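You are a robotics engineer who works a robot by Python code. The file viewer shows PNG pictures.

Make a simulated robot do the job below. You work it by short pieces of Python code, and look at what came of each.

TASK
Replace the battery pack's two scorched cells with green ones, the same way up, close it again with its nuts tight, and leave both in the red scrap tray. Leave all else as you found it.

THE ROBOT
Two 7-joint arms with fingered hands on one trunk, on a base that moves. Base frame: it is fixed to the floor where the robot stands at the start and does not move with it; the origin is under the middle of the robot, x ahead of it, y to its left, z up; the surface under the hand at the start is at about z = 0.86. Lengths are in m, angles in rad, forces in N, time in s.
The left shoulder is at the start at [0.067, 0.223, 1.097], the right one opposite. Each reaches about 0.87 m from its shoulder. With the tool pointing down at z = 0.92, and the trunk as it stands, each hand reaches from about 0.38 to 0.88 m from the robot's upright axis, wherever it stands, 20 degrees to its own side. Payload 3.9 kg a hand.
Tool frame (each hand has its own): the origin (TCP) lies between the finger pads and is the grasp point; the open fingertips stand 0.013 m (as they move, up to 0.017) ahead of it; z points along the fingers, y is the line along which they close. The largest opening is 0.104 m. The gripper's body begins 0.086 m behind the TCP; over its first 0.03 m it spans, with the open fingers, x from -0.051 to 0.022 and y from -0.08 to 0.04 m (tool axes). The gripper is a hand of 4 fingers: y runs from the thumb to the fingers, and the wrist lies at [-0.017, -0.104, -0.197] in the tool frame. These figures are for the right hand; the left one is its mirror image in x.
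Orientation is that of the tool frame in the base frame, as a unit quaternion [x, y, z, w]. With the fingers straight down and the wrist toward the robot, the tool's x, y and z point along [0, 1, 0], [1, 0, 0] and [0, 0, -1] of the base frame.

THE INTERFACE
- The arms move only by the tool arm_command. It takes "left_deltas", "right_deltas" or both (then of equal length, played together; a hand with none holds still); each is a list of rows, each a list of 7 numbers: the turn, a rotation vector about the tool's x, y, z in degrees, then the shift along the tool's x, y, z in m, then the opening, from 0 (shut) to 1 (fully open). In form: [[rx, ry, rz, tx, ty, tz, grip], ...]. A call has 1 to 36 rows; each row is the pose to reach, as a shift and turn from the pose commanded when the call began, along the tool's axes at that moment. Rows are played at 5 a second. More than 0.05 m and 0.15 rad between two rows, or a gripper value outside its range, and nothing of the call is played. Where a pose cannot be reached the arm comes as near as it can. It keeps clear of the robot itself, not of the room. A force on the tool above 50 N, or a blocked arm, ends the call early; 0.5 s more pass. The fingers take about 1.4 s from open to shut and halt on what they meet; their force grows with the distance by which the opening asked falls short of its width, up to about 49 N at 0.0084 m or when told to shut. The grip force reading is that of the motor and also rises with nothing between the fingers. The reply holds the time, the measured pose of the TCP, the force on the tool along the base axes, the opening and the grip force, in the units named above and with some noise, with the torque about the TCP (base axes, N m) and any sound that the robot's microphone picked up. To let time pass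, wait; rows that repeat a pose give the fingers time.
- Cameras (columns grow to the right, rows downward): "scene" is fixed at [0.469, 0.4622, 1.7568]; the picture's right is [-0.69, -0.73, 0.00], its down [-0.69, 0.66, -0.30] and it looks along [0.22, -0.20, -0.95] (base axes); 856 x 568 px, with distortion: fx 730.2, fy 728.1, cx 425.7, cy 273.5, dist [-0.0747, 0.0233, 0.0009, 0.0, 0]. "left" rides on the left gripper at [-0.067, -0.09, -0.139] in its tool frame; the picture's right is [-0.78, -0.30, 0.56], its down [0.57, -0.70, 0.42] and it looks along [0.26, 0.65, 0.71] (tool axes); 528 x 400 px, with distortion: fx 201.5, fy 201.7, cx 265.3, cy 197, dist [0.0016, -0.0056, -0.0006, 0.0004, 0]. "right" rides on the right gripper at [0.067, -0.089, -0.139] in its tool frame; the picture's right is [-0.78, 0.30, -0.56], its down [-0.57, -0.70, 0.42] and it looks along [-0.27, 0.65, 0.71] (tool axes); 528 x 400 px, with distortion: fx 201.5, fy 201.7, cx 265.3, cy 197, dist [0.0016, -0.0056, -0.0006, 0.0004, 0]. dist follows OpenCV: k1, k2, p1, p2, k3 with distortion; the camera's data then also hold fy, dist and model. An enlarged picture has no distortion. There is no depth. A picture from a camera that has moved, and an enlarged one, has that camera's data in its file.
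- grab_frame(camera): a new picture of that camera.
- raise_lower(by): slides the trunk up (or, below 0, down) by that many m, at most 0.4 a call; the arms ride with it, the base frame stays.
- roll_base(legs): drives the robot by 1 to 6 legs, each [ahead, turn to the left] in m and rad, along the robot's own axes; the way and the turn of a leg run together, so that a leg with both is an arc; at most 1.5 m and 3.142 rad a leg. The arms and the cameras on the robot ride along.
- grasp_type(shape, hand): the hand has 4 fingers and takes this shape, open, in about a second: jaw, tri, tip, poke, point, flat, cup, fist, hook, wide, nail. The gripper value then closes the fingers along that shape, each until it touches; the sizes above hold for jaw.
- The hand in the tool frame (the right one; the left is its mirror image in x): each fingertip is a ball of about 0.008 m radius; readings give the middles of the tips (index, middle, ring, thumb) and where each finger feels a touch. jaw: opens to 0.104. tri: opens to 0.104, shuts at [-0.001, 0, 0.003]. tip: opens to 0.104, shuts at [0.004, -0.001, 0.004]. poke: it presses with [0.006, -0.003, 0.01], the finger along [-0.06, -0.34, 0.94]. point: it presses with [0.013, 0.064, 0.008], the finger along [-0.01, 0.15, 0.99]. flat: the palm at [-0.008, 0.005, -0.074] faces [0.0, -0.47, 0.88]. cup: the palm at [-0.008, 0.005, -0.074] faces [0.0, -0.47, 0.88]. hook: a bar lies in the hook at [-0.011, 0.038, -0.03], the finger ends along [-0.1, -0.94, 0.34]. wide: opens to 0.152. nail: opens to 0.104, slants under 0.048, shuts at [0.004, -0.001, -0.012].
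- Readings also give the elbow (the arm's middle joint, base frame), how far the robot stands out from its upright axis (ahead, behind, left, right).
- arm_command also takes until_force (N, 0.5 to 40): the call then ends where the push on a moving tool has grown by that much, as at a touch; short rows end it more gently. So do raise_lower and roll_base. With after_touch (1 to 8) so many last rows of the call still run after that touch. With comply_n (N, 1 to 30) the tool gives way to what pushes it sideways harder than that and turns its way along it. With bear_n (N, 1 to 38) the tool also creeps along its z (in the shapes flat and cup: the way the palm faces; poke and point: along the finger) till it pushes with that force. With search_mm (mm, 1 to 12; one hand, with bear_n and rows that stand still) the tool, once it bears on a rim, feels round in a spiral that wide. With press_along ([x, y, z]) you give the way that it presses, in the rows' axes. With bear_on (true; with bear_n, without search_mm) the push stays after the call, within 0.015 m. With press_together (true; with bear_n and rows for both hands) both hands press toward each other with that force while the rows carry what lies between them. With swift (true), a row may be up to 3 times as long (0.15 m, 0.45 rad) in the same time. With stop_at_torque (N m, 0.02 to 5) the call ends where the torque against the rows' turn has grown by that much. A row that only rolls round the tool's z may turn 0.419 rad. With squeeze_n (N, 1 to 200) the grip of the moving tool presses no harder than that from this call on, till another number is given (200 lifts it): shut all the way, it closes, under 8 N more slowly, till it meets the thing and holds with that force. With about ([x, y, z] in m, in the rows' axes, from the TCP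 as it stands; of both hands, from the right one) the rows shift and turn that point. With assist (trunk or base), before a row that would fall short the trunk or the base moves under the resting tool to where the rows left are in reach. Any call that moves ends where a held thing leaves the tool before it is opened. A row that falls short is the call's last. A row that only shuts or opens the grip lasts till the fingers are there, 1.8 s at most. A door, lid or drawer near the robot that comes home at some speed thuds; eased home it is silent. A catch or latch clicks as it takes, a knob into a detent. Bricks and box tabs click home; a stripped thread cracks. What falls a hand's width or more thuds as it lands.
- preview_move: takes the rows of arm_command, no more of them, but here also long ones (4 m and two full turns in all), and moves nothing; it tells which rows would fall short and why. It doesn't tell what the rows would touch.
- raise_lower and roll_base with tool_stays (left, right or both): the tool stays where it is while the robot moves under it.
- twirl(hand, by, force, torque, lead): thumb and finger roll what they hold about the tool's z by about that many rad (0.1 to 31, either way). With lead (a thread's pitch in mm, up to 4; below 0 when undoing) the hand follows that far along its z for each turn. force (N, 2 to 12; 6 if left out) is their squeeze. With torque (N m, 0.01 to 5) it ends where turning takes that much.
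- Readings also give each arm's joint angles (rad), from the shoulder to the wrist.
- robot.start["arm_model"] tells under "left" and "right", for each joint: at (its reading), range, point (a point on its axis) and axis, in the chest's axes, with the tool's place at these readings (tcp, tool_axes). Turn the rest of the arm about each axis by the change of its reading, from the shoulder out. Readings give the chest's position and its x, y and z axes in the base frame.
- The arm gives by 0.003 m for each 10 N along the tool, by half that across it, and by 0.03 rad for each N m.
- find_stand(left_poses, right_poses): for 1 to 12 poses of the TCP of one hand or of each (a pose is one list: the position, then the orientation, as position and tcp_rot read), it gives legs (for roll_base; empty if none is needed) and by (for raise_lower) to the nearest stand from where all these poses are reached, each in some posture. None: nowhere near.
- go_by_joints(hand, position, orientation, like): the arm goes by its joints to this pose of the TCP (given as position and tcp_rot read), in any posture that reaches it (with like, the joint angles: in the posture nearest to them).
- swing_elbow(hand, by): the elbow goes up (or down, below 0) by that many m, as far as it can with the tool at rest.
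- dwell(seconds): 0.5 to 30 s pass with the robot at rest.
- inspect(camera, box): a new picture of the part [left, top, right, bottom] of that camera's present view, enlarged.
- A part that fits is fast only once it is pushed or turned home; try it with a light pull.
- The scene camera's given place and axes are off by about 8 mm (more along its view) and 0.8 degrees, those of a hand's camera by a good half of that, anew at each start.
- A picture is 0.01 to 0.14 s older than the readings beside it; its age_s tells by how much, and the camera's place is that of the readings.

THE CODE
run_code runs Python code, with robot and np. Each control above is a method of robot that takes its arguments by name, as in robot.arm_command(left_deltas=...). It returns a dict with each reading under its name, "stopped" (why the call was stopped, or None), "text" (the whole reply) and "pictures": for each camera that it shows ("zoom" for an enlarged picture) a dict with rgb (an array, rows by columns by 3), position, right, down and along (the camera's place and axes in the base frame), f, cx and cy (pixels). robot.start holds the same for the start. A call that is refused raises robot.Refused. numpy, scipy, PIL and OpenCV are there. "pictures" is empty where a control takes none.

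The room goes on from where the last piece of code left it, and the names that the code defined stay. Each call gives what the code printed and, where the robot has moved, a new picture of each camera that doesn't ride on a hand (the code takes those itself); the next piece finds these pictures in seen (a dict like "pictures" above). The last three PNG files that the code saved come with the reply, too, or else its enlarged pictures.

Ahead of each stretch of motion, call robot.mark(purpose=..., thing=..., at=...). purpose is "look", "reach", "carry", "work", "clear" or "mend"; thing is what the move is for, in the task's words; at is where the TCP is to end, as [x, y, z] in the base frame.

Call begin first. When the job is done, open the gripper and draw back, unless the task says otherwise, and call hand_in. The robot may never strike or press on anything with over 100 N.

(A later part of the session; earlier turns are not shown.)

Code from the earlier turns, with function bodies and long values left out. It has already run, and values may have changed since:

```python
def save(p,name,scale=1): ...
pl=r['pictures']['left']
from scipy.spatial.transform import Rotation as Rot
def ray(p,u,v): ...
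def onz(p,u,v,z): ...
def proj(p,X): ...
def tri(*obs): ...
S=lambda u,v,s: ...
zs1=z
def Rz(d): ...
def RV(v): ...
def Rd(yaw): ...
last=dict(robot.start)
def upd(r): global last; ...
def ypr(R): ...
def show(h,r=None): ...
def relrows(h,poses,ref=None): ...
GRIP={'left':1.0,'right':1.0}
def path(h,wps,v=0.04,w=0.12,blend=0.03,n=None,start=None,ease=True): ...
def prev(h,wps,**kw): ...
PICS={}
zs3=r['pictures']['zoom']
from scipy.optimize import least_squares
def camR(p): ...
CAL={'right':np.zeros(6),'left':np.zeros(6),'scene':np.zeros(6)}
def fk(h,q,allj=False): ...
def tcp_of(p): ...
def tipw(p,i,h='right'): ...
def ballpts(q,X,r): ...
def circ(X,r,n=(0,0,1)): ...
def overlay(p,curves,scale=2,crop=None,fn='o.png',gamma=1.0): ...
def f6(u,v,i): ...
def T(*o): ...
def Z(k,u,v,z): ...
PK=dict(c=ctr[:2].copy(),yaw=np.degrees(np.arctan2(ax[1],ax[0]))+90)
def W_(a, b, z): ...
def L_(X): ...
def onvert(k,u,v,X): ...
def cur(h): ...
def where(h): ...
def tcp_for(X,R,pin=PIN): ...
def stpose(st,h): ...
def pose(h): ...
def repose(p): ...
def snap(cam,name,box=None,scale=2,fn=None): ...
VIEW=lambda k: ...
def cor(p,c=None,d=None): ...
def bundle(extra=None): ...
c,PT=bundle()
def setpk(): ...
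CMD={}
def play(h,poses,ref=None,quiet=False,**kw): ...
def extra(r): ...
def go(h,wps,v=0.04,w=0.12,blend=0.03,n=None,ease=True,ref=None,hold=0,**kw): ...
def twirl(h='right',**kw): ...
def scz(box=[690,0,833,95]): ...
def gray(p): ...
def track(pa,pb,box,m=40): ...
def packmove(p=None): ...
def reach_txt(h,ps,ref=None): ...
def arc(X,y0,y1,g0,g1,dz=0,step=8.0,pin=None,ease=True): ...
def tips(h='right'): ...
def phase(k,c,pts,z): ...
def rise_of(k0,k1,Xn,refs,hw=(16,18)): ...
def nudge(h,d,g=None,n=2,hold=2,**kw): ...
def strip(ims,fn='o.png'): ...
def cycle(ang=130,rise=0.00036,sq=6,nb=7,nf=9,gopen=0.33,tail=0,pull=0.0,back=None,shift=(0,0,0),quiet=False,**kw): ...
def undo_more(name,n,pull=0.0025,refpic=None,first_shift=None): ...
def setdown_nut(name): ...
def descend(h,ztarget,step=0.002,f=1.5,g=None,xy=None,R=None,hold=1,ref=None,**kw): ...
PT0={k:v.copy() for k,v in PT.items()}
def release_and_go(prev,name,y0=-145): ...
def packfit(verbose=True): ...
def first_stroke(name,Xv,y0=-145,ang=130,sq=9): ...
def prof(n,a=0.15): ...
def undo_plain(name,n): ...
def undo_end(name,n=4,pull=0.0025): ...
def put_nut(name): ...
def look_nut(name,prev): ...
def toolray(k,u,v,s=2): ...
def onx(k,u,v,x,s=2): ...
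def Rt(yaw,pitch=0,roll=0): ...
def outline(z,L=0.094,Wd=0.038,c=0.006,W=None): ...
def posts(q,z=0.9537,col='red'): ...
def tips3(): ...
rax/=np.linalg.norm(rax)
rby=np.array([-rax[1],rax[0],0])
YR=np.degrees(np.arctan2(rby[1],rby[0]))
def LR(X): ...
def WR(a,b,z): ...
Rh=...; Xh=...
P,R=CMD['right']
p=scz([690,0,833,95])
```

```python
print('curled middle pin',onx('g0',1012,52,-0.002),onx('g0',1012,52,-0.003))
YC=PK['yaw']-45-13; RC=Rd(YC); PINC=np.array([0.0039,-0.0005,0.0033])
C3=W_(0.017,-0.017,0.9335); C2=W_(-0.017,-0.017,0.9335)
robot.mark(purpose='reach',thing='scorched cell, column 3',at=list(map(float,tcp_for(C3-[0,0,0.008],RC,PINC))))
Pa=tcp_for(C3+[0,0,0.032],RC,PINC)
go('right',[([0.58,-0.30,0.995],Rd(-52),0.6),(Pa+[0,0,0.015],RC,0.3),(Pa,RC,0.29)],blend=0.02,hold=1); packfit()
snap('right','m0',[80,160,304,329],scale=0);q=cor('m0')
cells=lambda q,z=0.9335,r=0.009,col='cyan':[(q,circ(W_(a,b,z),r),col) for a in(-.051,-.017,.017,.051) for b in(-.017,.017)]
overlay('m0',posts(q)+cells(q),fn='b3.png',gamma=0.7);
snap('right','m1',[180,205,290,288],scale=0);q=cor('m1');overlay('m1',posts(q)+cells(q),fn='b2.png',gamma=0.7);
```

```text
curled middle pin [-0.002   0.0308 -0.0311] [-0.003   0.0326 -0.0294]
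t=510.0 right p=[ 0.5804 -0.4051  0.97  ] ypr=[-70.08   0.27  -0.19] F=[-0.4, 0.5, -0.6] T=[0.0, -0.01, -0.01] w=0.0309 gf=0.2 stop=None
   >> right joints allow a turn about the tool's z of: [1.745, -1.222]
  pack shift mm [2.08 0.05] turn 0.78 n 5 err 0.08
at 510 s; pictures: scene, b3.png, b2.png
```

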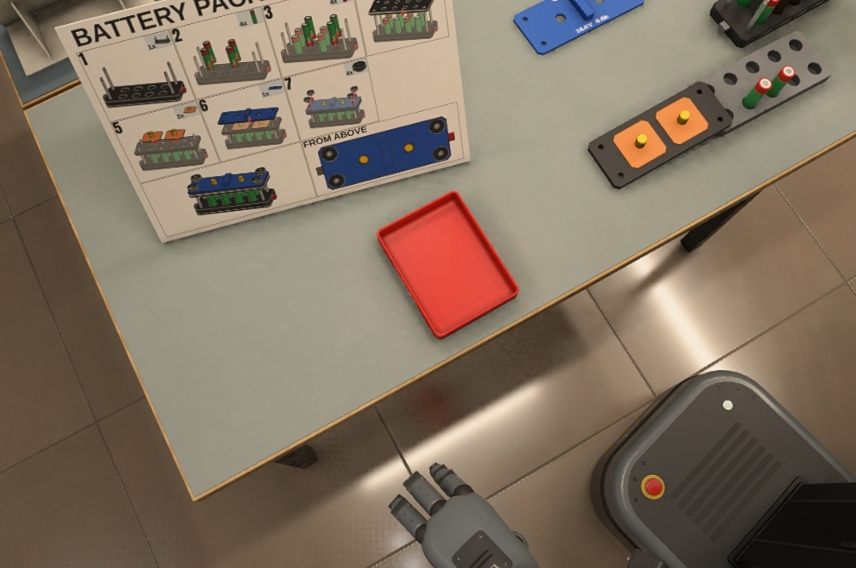

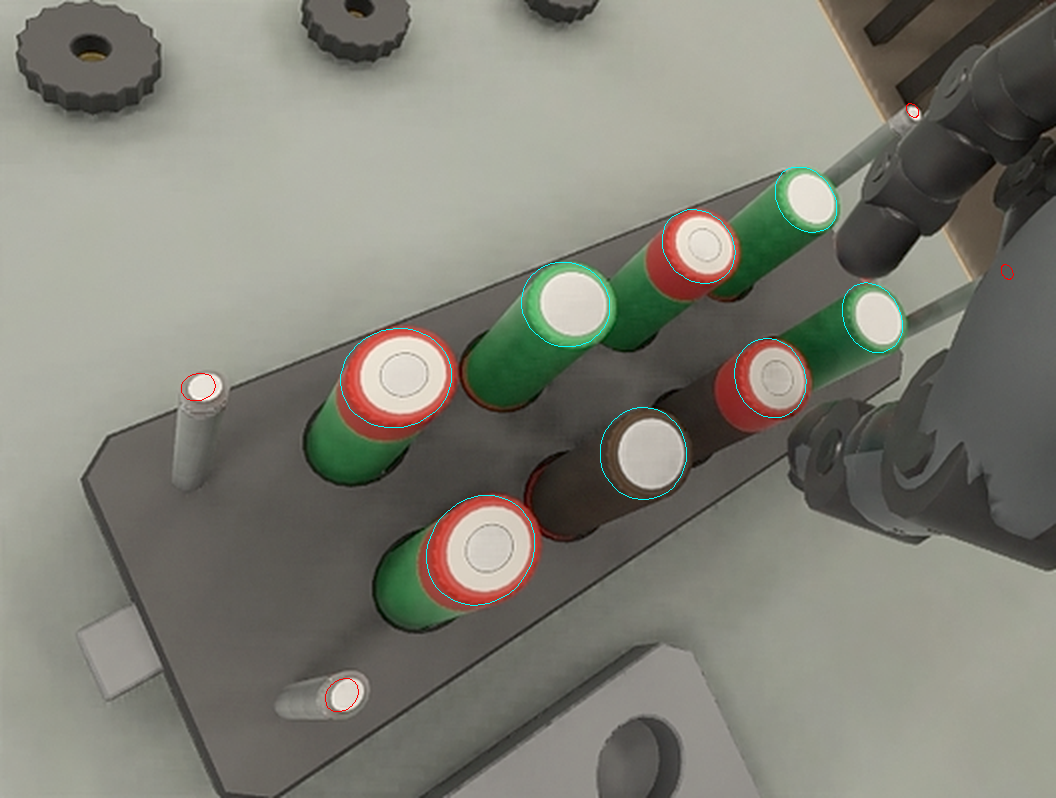

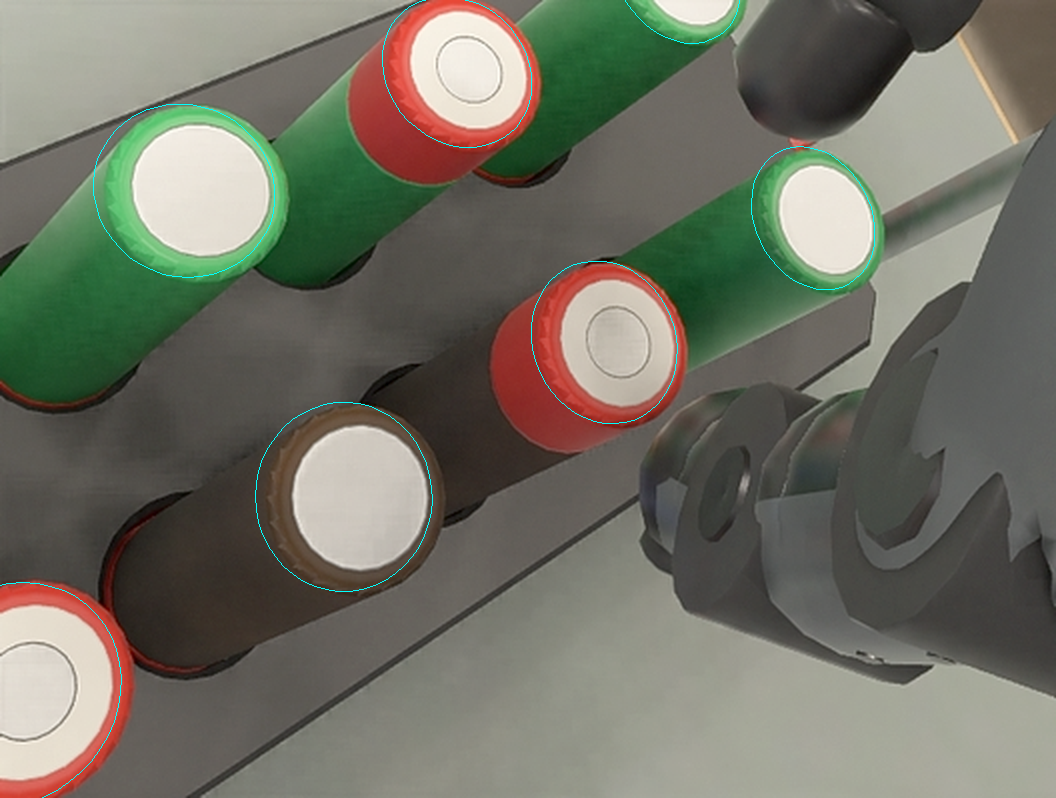

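```python
print(L_(Z('m1',618,342,0.934)),L_(Z('m1',360,497,0.934)),L_(Z('m1',469,69,0.934)),L_(Z('m1',826,218,0.934)))
Xc=Z('m1',618,342,0.934); Xc=(Xc+C3)/2; Xc[2]=0.9255
Pg=tcp_for(Xc,RC,PINC)
go('right',[(Pg+[0,0,0.018],RC,0.28)],n=3,quiet=True)
descend('right',Pg[2],step=0.005,f=3,xy=Pg[:2],R=RC,g=0.27)
if not last['stopped']:
    play('right',[(Pg,RC,0.0)]*3,squeeze_n=8); tips(); tips3()
    snap('right','m2',[180,205,290,288],scale=0);overlay('m2',[],fn='b2.png',gamma=0.7)
    robot.mark(purpose='carry',thing='scorched cell, column 3',at=[0.64,0.22,0.88])
    nudge('right',[0,0,0.02],n=5,hold=2,until_force=4); tips()
    snap('right','m3',[160,205,300,311],scale=0);overlay('m3',[],fn='b3.png',gamma=0.7); packfit()
```

```text
[ 0.018  -0.0178  0.934 ] [-0.0161 -0.0178  0.934 ] [0.018  0.0166 0.934 ] [ 0.0521 -0.0178  0.934 ]
t=512.3 right p=[ 0.5827 -0.4044  0.9276] ypr=[-69.96  -0.23  -0.04] F=[-0.5, 0.5, 0.5] T=[0.02, -0.01, -0.02] w=0.0296 gf=0.0 stop=None
   >> right joints allow a turn about the tool's z of: [1.92, -1.222]
t=513.4 right p=[ 0.5793 -0.4048  0.9307] ypr=[-70.42   0.21   0.15] F=[-0.4, 0.6, 1.2] T=[-0.02, 0.01, 0.02] w=0.014 gf=7.6 stop=None
   >> left_mean force: [0.21, -0.12, 0.0] | right_mean force: [0.28, -0.03, 0.17] | right_touch: [[0.0072, 0.0089, 0.0043], -, -, [0.0037, -0.0094, 0.0032]] | right joints allow a turn about the tool's z of: [1.92, -1.222]
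   tips [0.0077 0.0152 0.0043] [ 0.0001 -0.0147  0.0032] dist 0.0309 mid [0.0039 0.0003 0.0037] touch [[0.0072, 0.0089, 0.0043], None, None, [0.0037, -0.0094, 0.0032]]
  tcp [ 0.0197 -0.0221  0.9307] tips [array([ 0.0285, -0.0075,  0.9264]), array([ 0.0231, -0.0331,  0.9766]), array([ 0.0071, -0.0298,  0.9276])]
  touch [array([ 0.0234, -0.0113,  0.9264]), None, None, array([ 0.0097, -0.0239,  0.9275])]
t=515.1 right p=[ 0.5792 -0.4033  0.9486] ypr=[-70.3    0.32   0.17] F=[0.0, 0.5, -0.2] T=[-0.01, 0.0, 0.0] w=0.0138 gf=8.4 stop=None
   >> left_mean force: [-0.12, 0.22, 0.04] | right_mean force: [0.16, 0.2, -0.49] | right_touch: [[0.0066, 0.0095, 0.0044], -, -, [0.0021, -0.0087, 0.0035]] | right joints allow a turn about the tool's z of: [1.92, -1.222]
   tips [0.0076 0.0147 0.0036] [-0.0013 -0.0144  0.0015] dist 0.0305 mid [0.0032 0.0001 0.0026] touch [[0.0066, 0.0095, 0.0044], None, None, [0.0021, -0.0087, 0.0035]]
  pack shift mm [2.09 0.05] turn 0.78 n 5 err 0.08
at 515 s; pictures: scene, b2.png, b3.png
```

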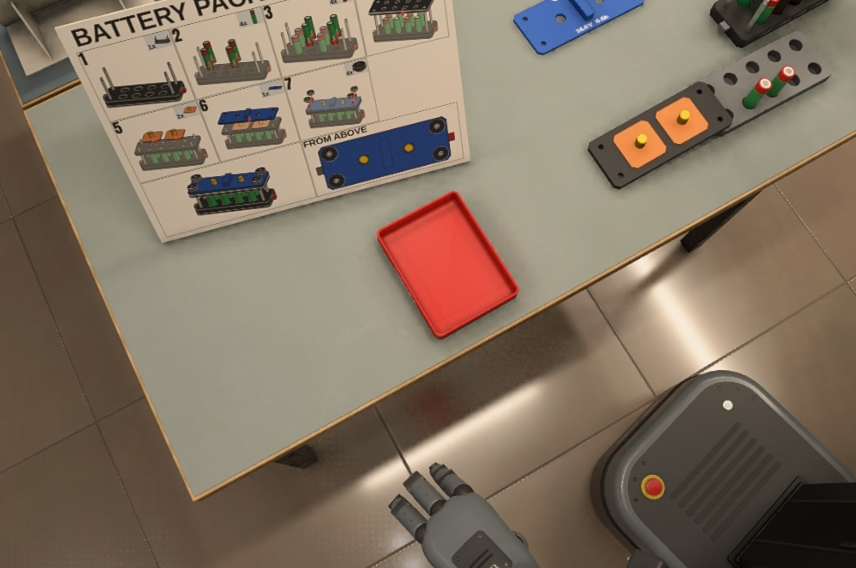

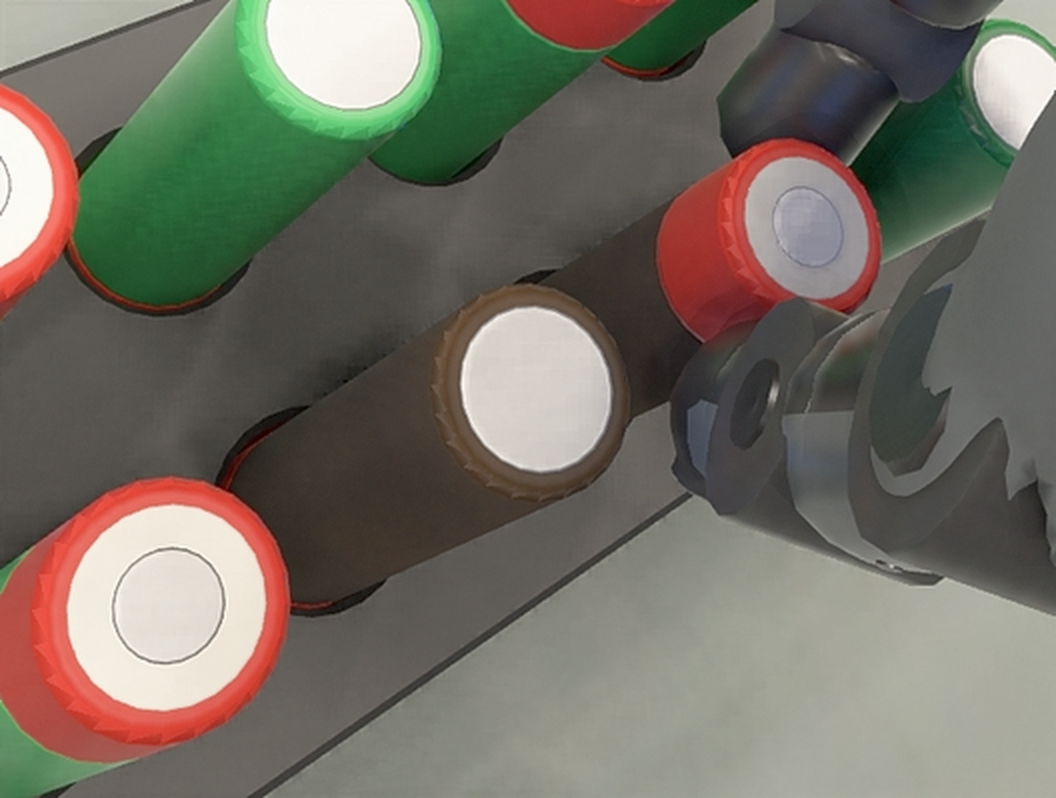

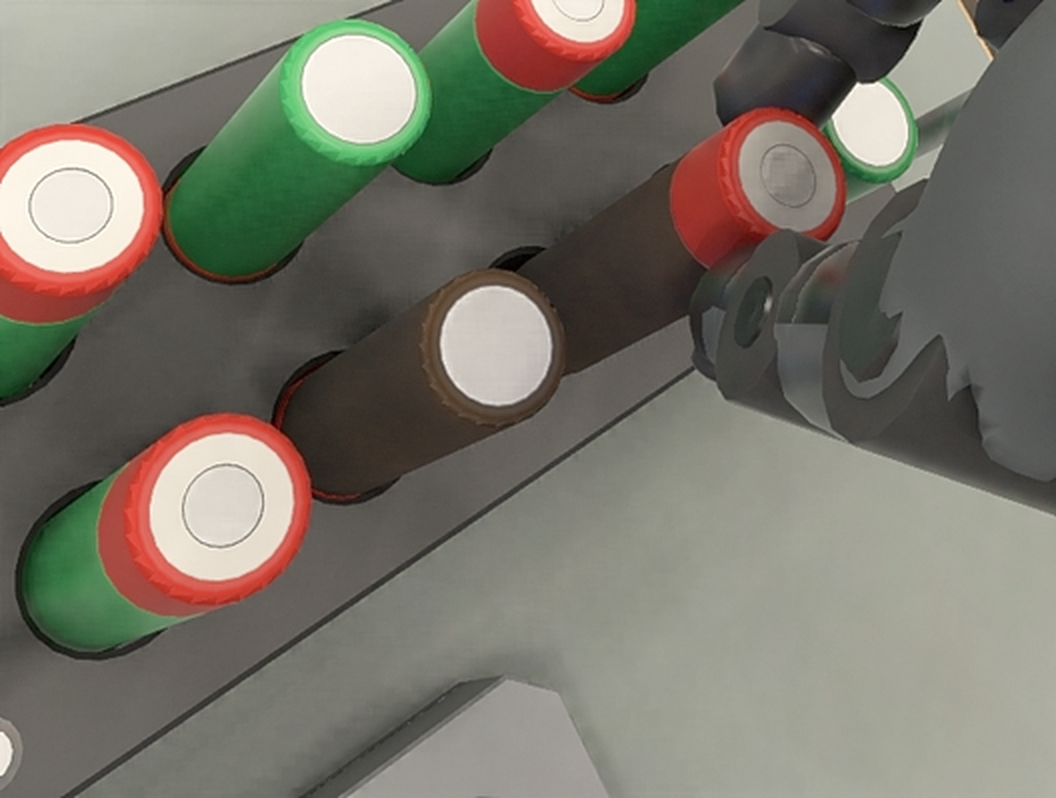

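```python
sc=dict(robot.grab_frame(camera='scene')['pictures']['scene']);sc['cam']='scene'
zt=scz([350,175,550,350]);save(zt,'z1.png',1.2)
PICS['pr']=PICS['a0']
# scene camera from points known by the hand camera
zs3['cam']='scene';zs1['cam']='scene'
SO=[(zs3,S(334,580,1.3),PT['n1']),(zs3,S(901,278,1.3),PT['n5']),(zs3,S(363,352,1.3),PT['f2']),(zs3,S(783,132,1.3),PT['f5']),(zs3,S(644,205,1.3),PT['f4']),(zs3,S(584,379,1.3),PT['sA']),(zs3,S(733,300,1.3),PT['sB']),(zs1,S(442,251,1.3),np.r_[PT0['NL'][:2],0.8825]),(zs1,S(290,68,1.3),np.r_[PT0['FL'][:2],0.8825])]
tc=[((378,236),(268,181)),((455,192),(352,272)),((518,292),(195,352)),((441,338),(73,220))]
def res(c):
    out=[]
    for p,uv,X in SO: q=cor(p,c); out+=list((proj(q,X)[0]-uv)/q['f']/0.001)
    for a,b in [((470,162),(408,301))]:
        out+=[e/0.002 for e in tri((cor(sc,c),*a),(cor('a0'),*S(*b,2)))[1]]
        out+=list((onz(cor(sc,c),*a,0.863)-Z('a0',*b,0.863))[:2]/0.004)
    return np.r_[out,c[:3]/[.008,.008,.016],c[3:]/0.014]
s=least_squares(res,np.zeros(6),x_scale=1e-3,diff_step=1e-3);CAL['scene']=s.x;print(s.x,np.sqrt(np.mean(s.fun**2)))
for a,b in tc: print(tri((cor(sc),*a),(cor('a0'),*S(*b,2))), onz(cor(sc),*a,0.885))
print('board',onz(cor(sc),470,162,0.863),onz(cor(sc),164,241,0.863),tri((cor(sc),56,28),(pl,*S(357,33,2))))
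```

```text
[ 0.0037  0.0017 -0.0072 -0.0134  0.0057  0.0002] 0.4896437030332234
(array([0.7291, 0.2877, 0.8835]), [0.0011, 0.0011]) [0.7277 0.2888 0.885 ]
(array([0.7038, 0.1748, 0.8807]), [0.0015, 0.0015]) [0.7038 0.1751 0.885 ]
(array([0.553 , 0.2087, 0.8705]), [0.0015, 0.0015]) [0.553  0.2121 0.885 ]
(array([0.578 , 0.3221, 0.8882]), [0.0016, 0.0016]) [0.5769 0.3223 0.885 ]
board [0.7274 0.1225 0.863 ] [0.9231 0.4932 0.863 ] (array([1.0554, 0.4284, 1.1261]), [0.0042, 0.0042])
at 515 s; pictures: z1.png
```

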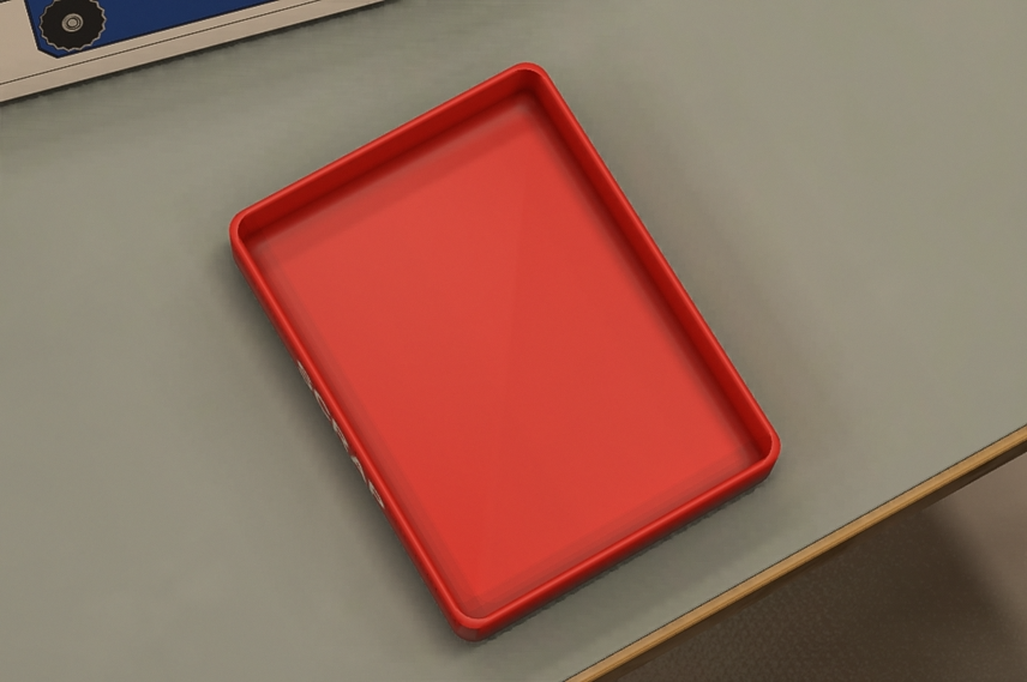

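```python
TC=np.array([0.6405,0.2496,0.866]); tl=Rz(-13.2)@[1,0,0]; ta=Rz(-13.2)@[0,1,0]
def layplan(yaw,ctr,sgn,th0=30,L=0.057):
    u=Rz(yaw+14)@[1,0,0]; f=sgn*(Rz(yaw+14-90)@[1,0,0])   # the top leans toward f
    axis=np.cross([0,0,1],f); B=ctr-f*0.032
    def at(th,hand):
        t=np.radians(th); X=B+f*(L*np.sin(t)-0.009*np.cos(t))+np.array([0,0,L*np.cos(t)+0.009*np.sin(t)])
        R=RV(axis*hand)@Rd(yaw); return tcp_for(X,R,PINC),R
    return at,f
for yaw in (20,35,50):
  for sgn in (1,-1):
    at,f=layplan(yaw,TC-0.012*tl+0.02*ta,sgn)
    P,R=pose('right'); P0,R0_=at(30,30)
    wps=[(P+[0,0,0.07],R,0),(np.array([0.56,-0.05,1.02]),Rd(-10),0),(P0+[0,0,0.05],R0_,0),(P0,R0_,0)]
    ps=path('right',wps,v=0.06,w=0.2)+[(*at(th,h),0) for th,h in((45,22),(60,14),(80,6))]
    print(yaw,sgn,len(ps),P0,reach_txt('right',ps))
```

```text
20 1 20 [0.6295 0.2767 0.9208] every row is in reach
20 -1 20 [0.6403 0.2608 0.9247] right hand would fall short: row 14, 15, 16, 17, 18, 19, 20 (row 14: the arm would meet the robot's body; short by 0.02 m and 0.035 rad; no clear posture reaches the last pose from here; it does with the base 0.1 m ahead and 0.0 to the left; it does with the tool turned by [0.244, -0.105, 0.017] rad about the base axes; with ass
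35 1 20 [0.6284 0.2756 0.9208] right hand would fall short: row 15, 16, 17, 18, 19, 20 (row 15: joint 7 at its end (1 is at the shoulder); short by 0.021 m and 0.052 rad; another posture of the arm reaches the last pose; with assist the robot looks for a place from which the rows are in reach)
35 -1 20 [0.6429 0.2629 0.9247] right hand would fall short: row 16, 17 (row 16: the arm would meet the robot's body; short by 0.013 m and 0.0 rad; another posture of the arm reaches the last pose; with assist the robot looks for a place from which the rows are in reach)
50 1 21 [0.6276 0.2741 0.9208] right hand would fall short: row 15, 16, 17, 18, 19, 20, 21 (row 15: joint 7 at its end (1 is at the shoulder); short by 0.047 m and 0.157 rad; no clear posture reaches the last pose from here; it does with the base 0.1 m ahead and 0.0 to the left; it does with the tool turned by [0.401, -0.332, -0.052] rad about the base axes; 
50 -1 21 [0.6449 0.2657 0.9247] right hand would fall short: row 21 (row 21: joint 7 at its end (1 is at the shoulder); short by 0.02 m and 0.157 rad; another posture of the arm reaches the last pose; with assist the robot looks for a place from which the rows are in reach)
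at 515 s; pictures: scene
```

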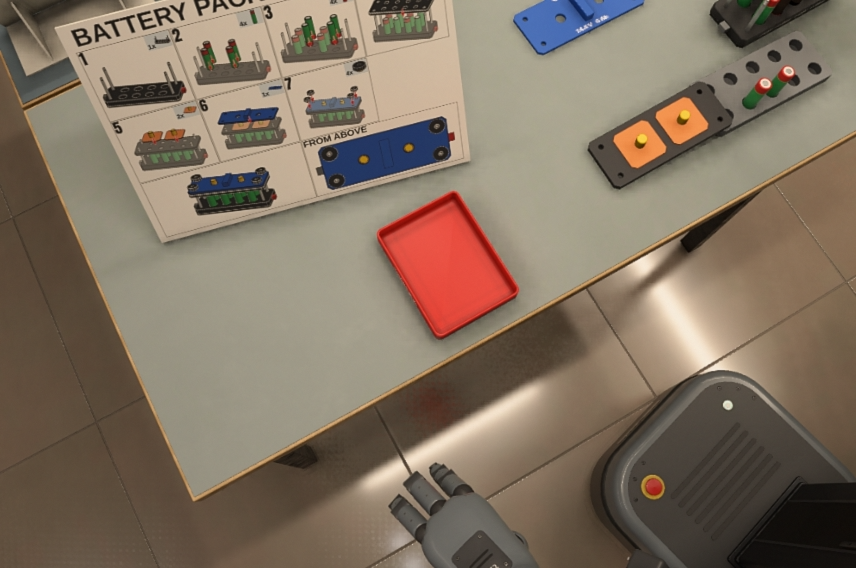

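```python
at,f=layplan(12,TC+0.012*tl+0.012*ta,1)
P,R=pose('right'); P0,R0_=at(30,30)
wps=[(P+[0,0,0.02],R,0),(P+[-0.01,0.005,0.08],Rd(-66),0),(np.array([0.58,0.05,1.025]),Rd(-10),0),(P0+[0,-0.01,0.06],R0_,0),(P0+[0,0,0.006],R0_,0)]
ps=path('right',wps,v=0.042,w=0.13,blend=0.025)
arcps=[(*at(th,h),0) for th,h in((30,30),(37,28),(44,25),(51,22),(58,18),(65,14),(72,11),(78,8))]
t=reach_txt('right',ps[1::2]+arcps);print(len(ps),t)
if t.startswith('every'):
    play('right',ps); tips()
    snap('right','n0',[130,160,330,340],scale=0);overlay('n0',[],fn='b3.png',gamma=0.8)
    save(scz([350,175,550,350]),'z1.png',1.2)
```

```text
24 every row is in reach
t=520.5 right p=[0.6516 0.2624 0.9265] ypr=[13.96  6.81 29.24] F=[0.4, -0.5, -0.2] T=[0.0, 0.01, -0.01] w=0.0125 gf=7.6 stop=None
   >> right_touch: [[0.0071, 0.0084, 0.0046], -, -, [0.003, -0.0096, 0.0028]] | right joints allow a turn about the tool's z of: [0.349, -0.175]
   tips [0.0069 0.0138 0.0038] [-0.0001 -0.0144  0.0032] dist 0.0291 mid [ 0.0034 -0.0003  0.0035] touch [[0.0071, 0.0084, 0.0046], None, None, [0.003, -0.0096, 0.0028]]
at 520 s; pictures: scene, b3.png, z1.png
```

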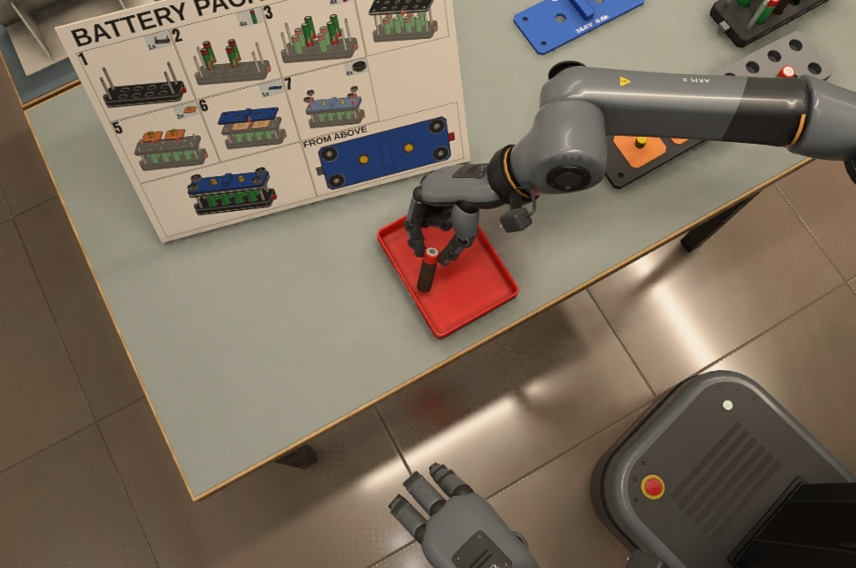

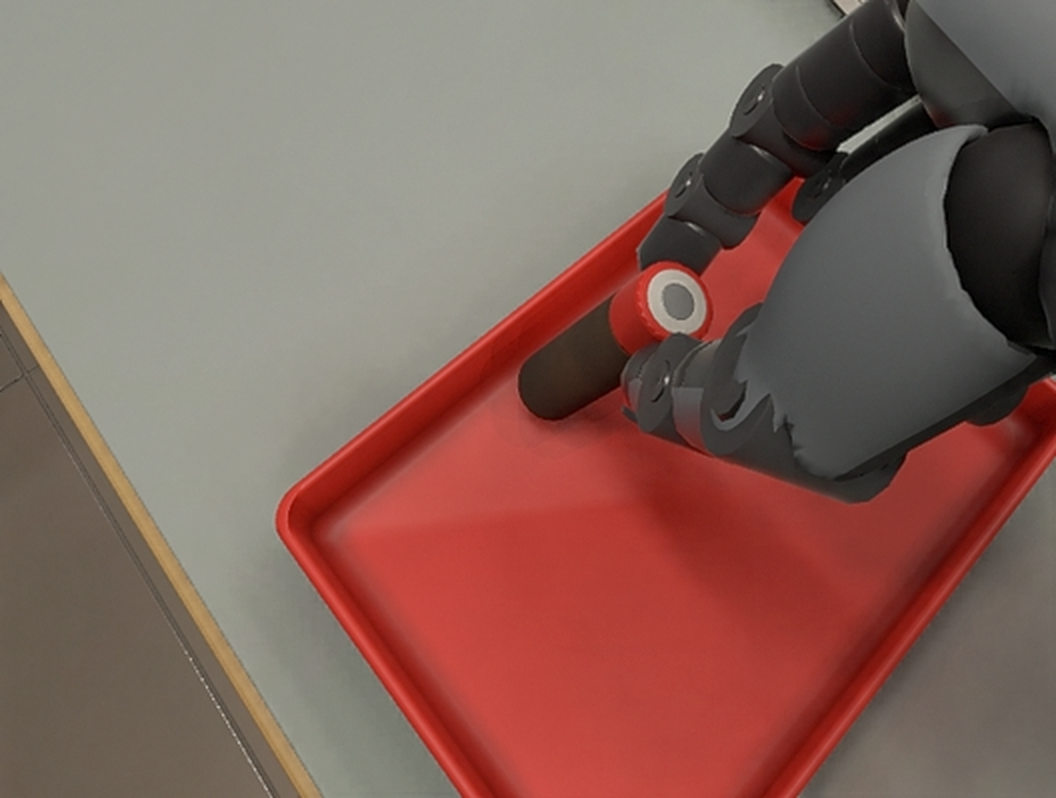

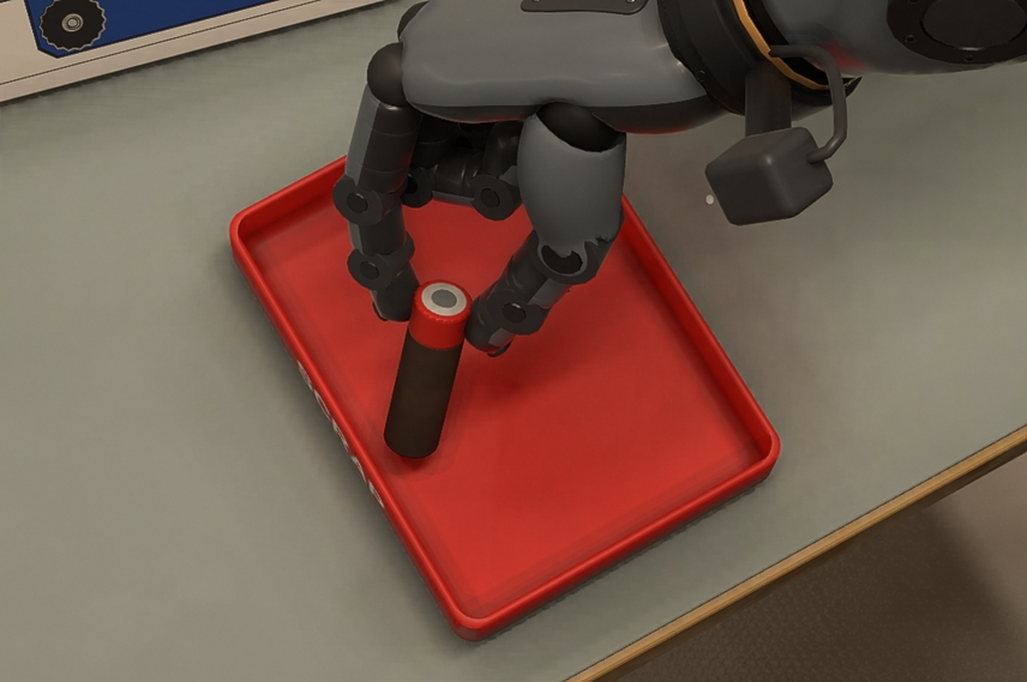

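```python
play('right',arcps,ref=CMD['right'],until_force=6,squeeze_n=5); tips()
snap('right','n1',[130,160,330,340],scale=0);overlay('n1',[],fn='b3.png',gamma=0.8)
save(scz([350,175,550,350]),'z1.png',1.2)
```

```text
t=523.1 right p=[0.6674 0.234  0.8895] ypr=[12.27  2.09  7.89] F=[-0.2, -0.3, -0.6] T=[-0.02, 0.03, 0.01] w=0.0118 gf=5.1 stop=None
   >> right joints allow a turn about the tool's z of: [0.0, -0.349]
   tips [0.0068 0.0079 0.002 ] [-0.0006 -0.0084  0.0014] dist 0.0179 mid [ 0.0031 -0.0002  0.0017] touch None
at 523 s; pictures: scene, b3.png, z1.png
```

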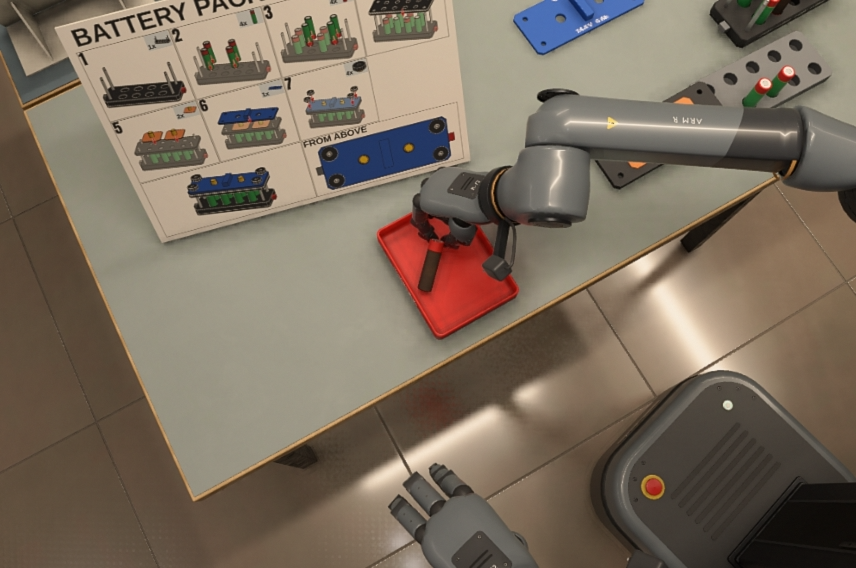

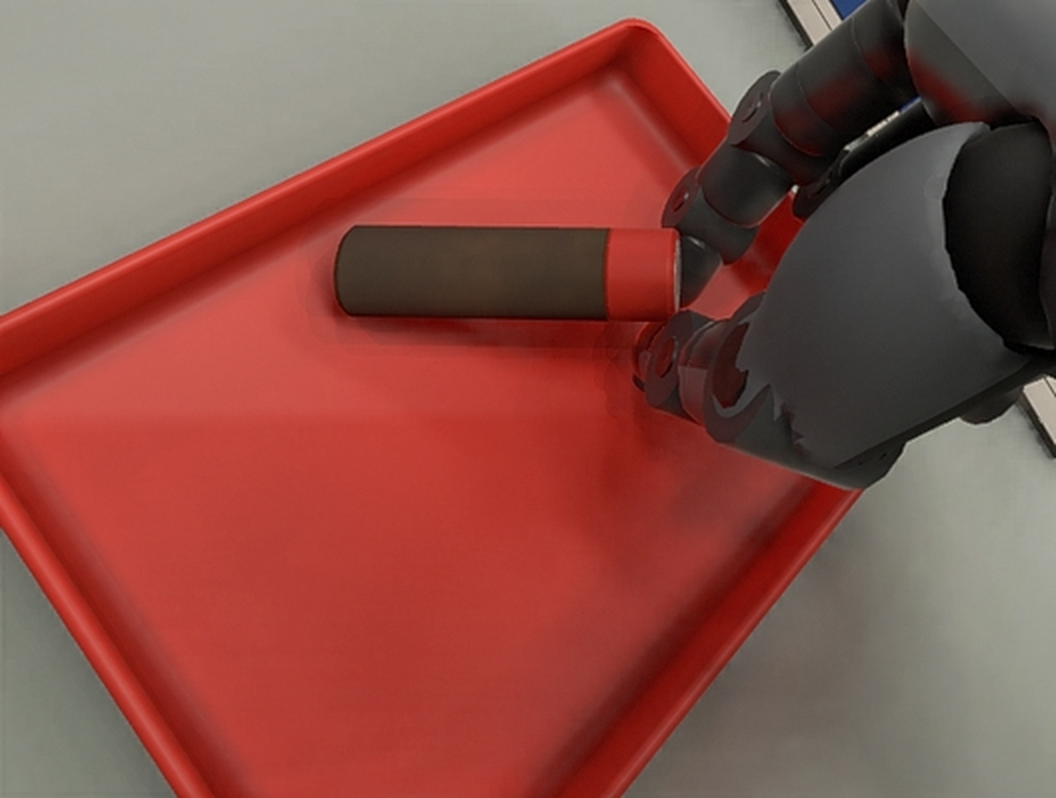

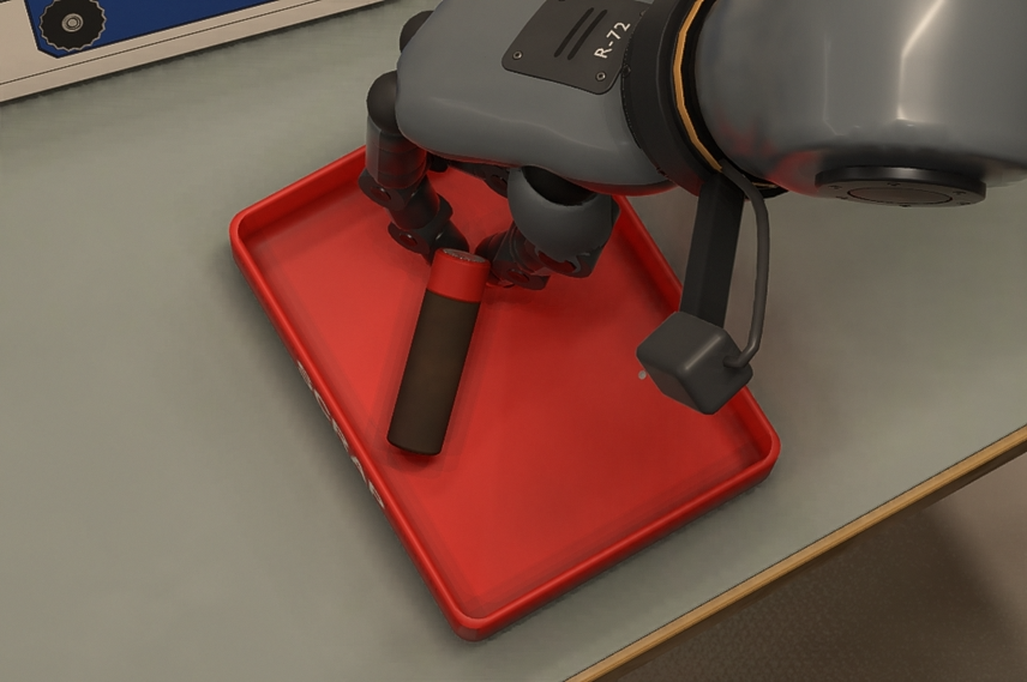

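```python
P,R=CMD['right']
robot.mark(purpose='clear',thing='scorched cell, column 3',at=list(map(float,P+[0,0,0.06])))
play('right',[(P+f*0.002,R,0.12),(P+f*0.005,R,0.24),(P+f*0.008,R,0.33),(P+f*0.008+[0,0,0.008],R,0.33),(P+f*0.008+[0,0,0.03],R,0.33)],ref=(P,R)); tips()
save(scz([350,175,550,350]),'z1.png',1.2)
SB=PT['sB'].copy(); RB=Rd(-40)
Pb=tcp_for(SB-[0,0,0.0095],RB,PINC)
robot.mark(purpose='reach',thing='green cell (plus up)',at=list(map(float,Pb)))
P,R=CMD['right']
go('right',[(P+[-0.01,-0.01,0.06],Rd(8),0.33),(np.array([0.55,-0.10,0.99]),Rd(-25),0.30),(Pb+[0,0,0.06],RB,0.29),(Pb+[0,0,0.03],RB,0.29)],blend=0.025,hold=1,ref=(P,R))
snap('right','o0',[120,200,300,336],scale=0);q=cor('o0');overlay('o0',[(q,circ(PT[n],r),'cyan') for n in('sA','sB') for r in(0.009,0.0035)],fn='b3.png',gamma=0.8)
save(scz([350,175,550,350]),'z2.png',0.8)
```

```text
t=524.7 right p=[0.6697 0.2253 0.9182] ypr=[12.26  2.    7.96] F=[0.4, -0.5, -0.1] T=[-0.02, 0.0, 0.01] w=0.0349 gf=0.0 stop=None
   >> right joints allow a turn about the tool's z of: [0.175, -0.349]
   tips [0.0088 0.0249 0.0039] [ 0.001  -0.0261  0.0033] dist 0.0516 mid [ 0.0049 -0.0006  0.0036] touch None
t=528.9 right p=[ 0.5098 -0.2624  0.9548] ypr=[-39.95   0.15  -0.06] F=[0.2, 0.2, 0.3] T=[-0.01, 0.03, 0.01] w=0.0311 gf=0.1 stop=None
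   >> right joints allow a turn about the tool's z of: [5.061, -1.047]
at 529 s; pictures: scene, z1.png, b3.png, z2.png
```

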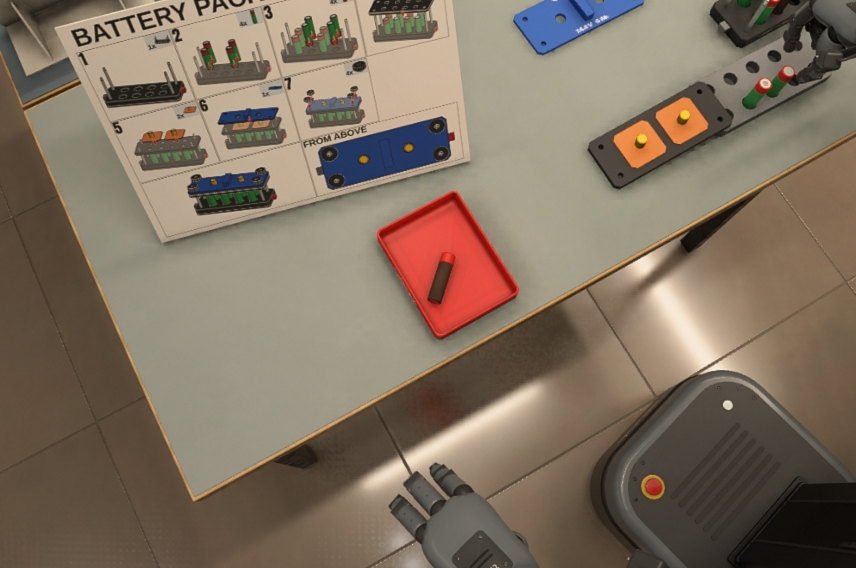

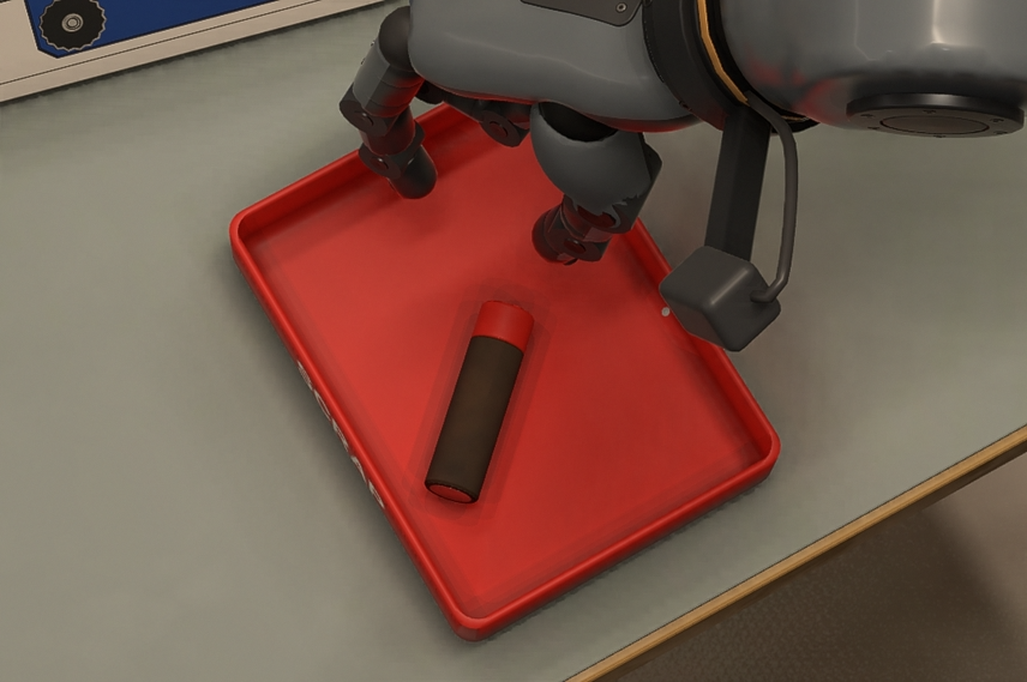

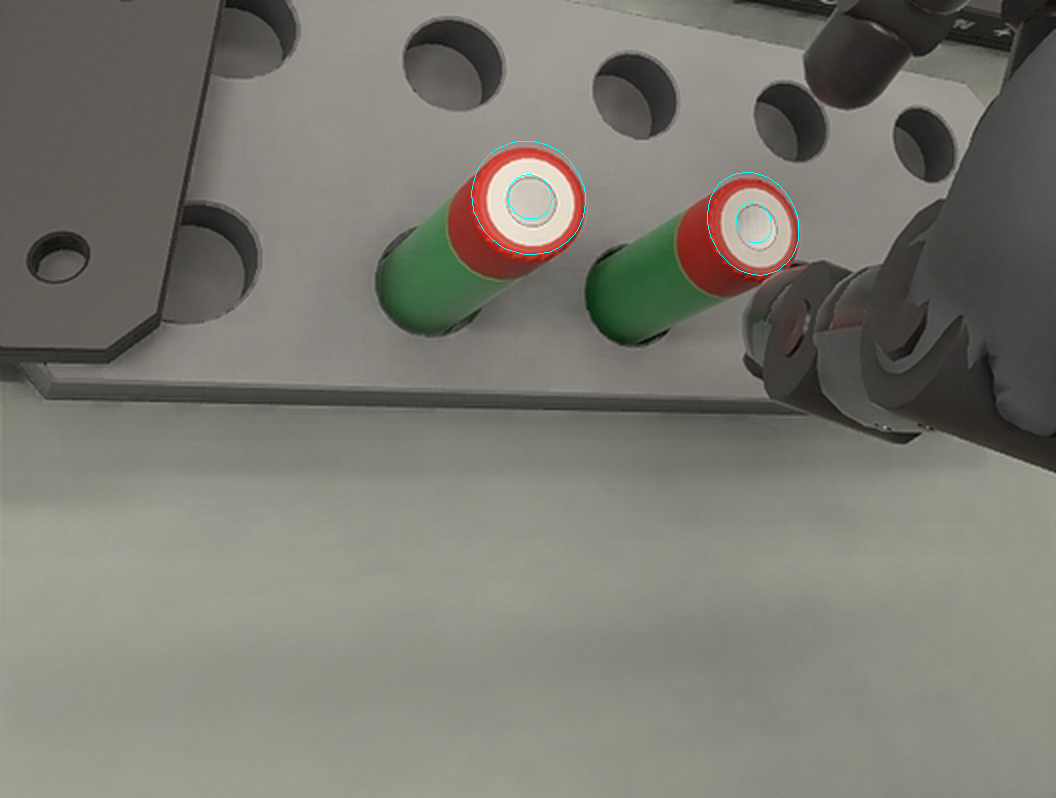

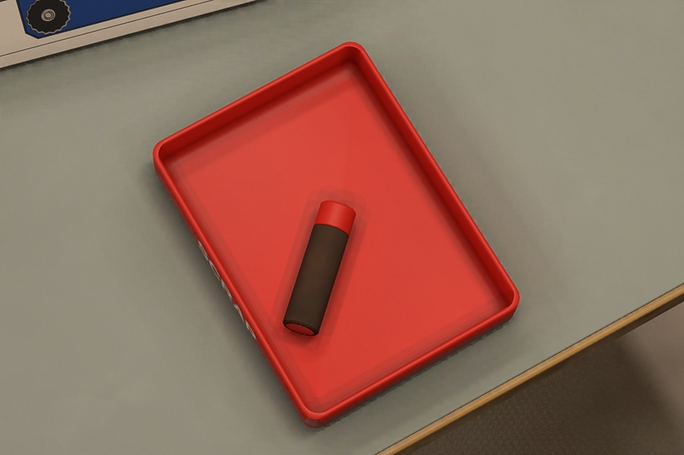

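```python
P,R=pose('right'); print('err',P-CMD['right'][0])
Xs=Z('o0',756,227,0.9305); print(Xs,SB)
Pb=tcp_for(np.r_[Xs[:2],0.921],RB,PINC)
def mixref(h,k=0.5):
    P,R=pose(h);Pc,Rc=CMD[h]; d=Rot.from_matrix(R@Rc.T).as_rotvec()
    return Pc+k*(P-Pc),Rot.from_rotvec(d*k).as_matrix()@Rc
go('right',[(Pb,RB,0.27)],n=4,hold=1,ref=mixref('right',0.7))
P,R=pose('right'); print('err tool',R.T@(P-Pb))
play('right',[(Pb,RB,0.0)]*3,ref=mixref('right',0.4),squeeze_n=8); tips()
snap('right','o1',[180,205,290,288],scale=0);overlay('o1',[],fn='b2.png',gamma=0.7)
robot.mark(purpose='carry',thing='green cell (plus up)',at=list(map(float,tcp_for(W_(0.017,-0.017,0.9245),RC,PINC))))
nudge('right',[0,0,0.022],n=4,hold=1); tips()
snap('right','o2',[180,205,290,288],scale=0);overlay('o2',[],fn='b3.png',gamma=0.7)
```

```text
err [-0.0002 -0.0012  0.0006]
[ 0.5114 -0.258   0.9305] [ 0.5122 -0.2579  0.9304]
t=530.3 right p=[ 0.5098 -0.2621  0.9251] ypr=[-39.95   0.15  -0.06] F=[-0.7, 0.0, -0.2] T=[0.01, 0.01, -0.01] w=0.0278 gf=0.1 stop=None
   >> right joints allow a turn about the tool's z of: [5.061, -1.047]
err tool [-0.0003  0.001  -0.0008]
t=531.3 right p=[ 0.5095 -0.2624  0.9239] ypr=[-39.95   0.15  -0.06] F=[-0.4, -0.1, -0.5] T=[-0.01, 0.02, 0.0] w=0.0153 gf=8.1 stop=None
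   >> left_mean force: [-0.1, -0.08, -0.17] | right_mean force: [0.12, -0.1, 0.43] | right_touch: [[0.0067, 0.0062, 0.0037], -, -, [0.0019, -0.0105, 0.0017]] | right joints allow a turn about the tool's z of: [5.061, -1.047]
   tips [0.0082 0.0127 0.0037] [-0.0003 -0.0182  0.0032] dist 0.0321 mid [ 0.004  -0.0028  0.0034] touch [[0.0067, 0.0062, 0.0037], None, None, [0.0019, -0.0105, 0.0017]]
t=532.6 right p=[ 0.5101 -0.2625  0.9458] ypr=[-39.95   0.15  -0.06] F=[-1.4, -0.8, -1.3] T=[0.05, 0.02, -0.02] w=0.015 gf=8.5 stop=None
   >> right_touch: [[0.006, 0.0073, 0.0042], -, -, [0.0018, -0.0099, 0.0019]] | right joints allow a turn about the tool's z of: [5.061, -1.047]
   tips [0.0082 0.0127 0.0037] [ 0.    -0.016  0.002] dist 0.0299 mid [ 0.0041 -0.0017  0.0029] touch [[0.006, 0.0073, 0.0042], None, None, [0.0018, -0.0099, 0.0019]]
at 533 s; pictures: scene, b2.png, b3.png
```

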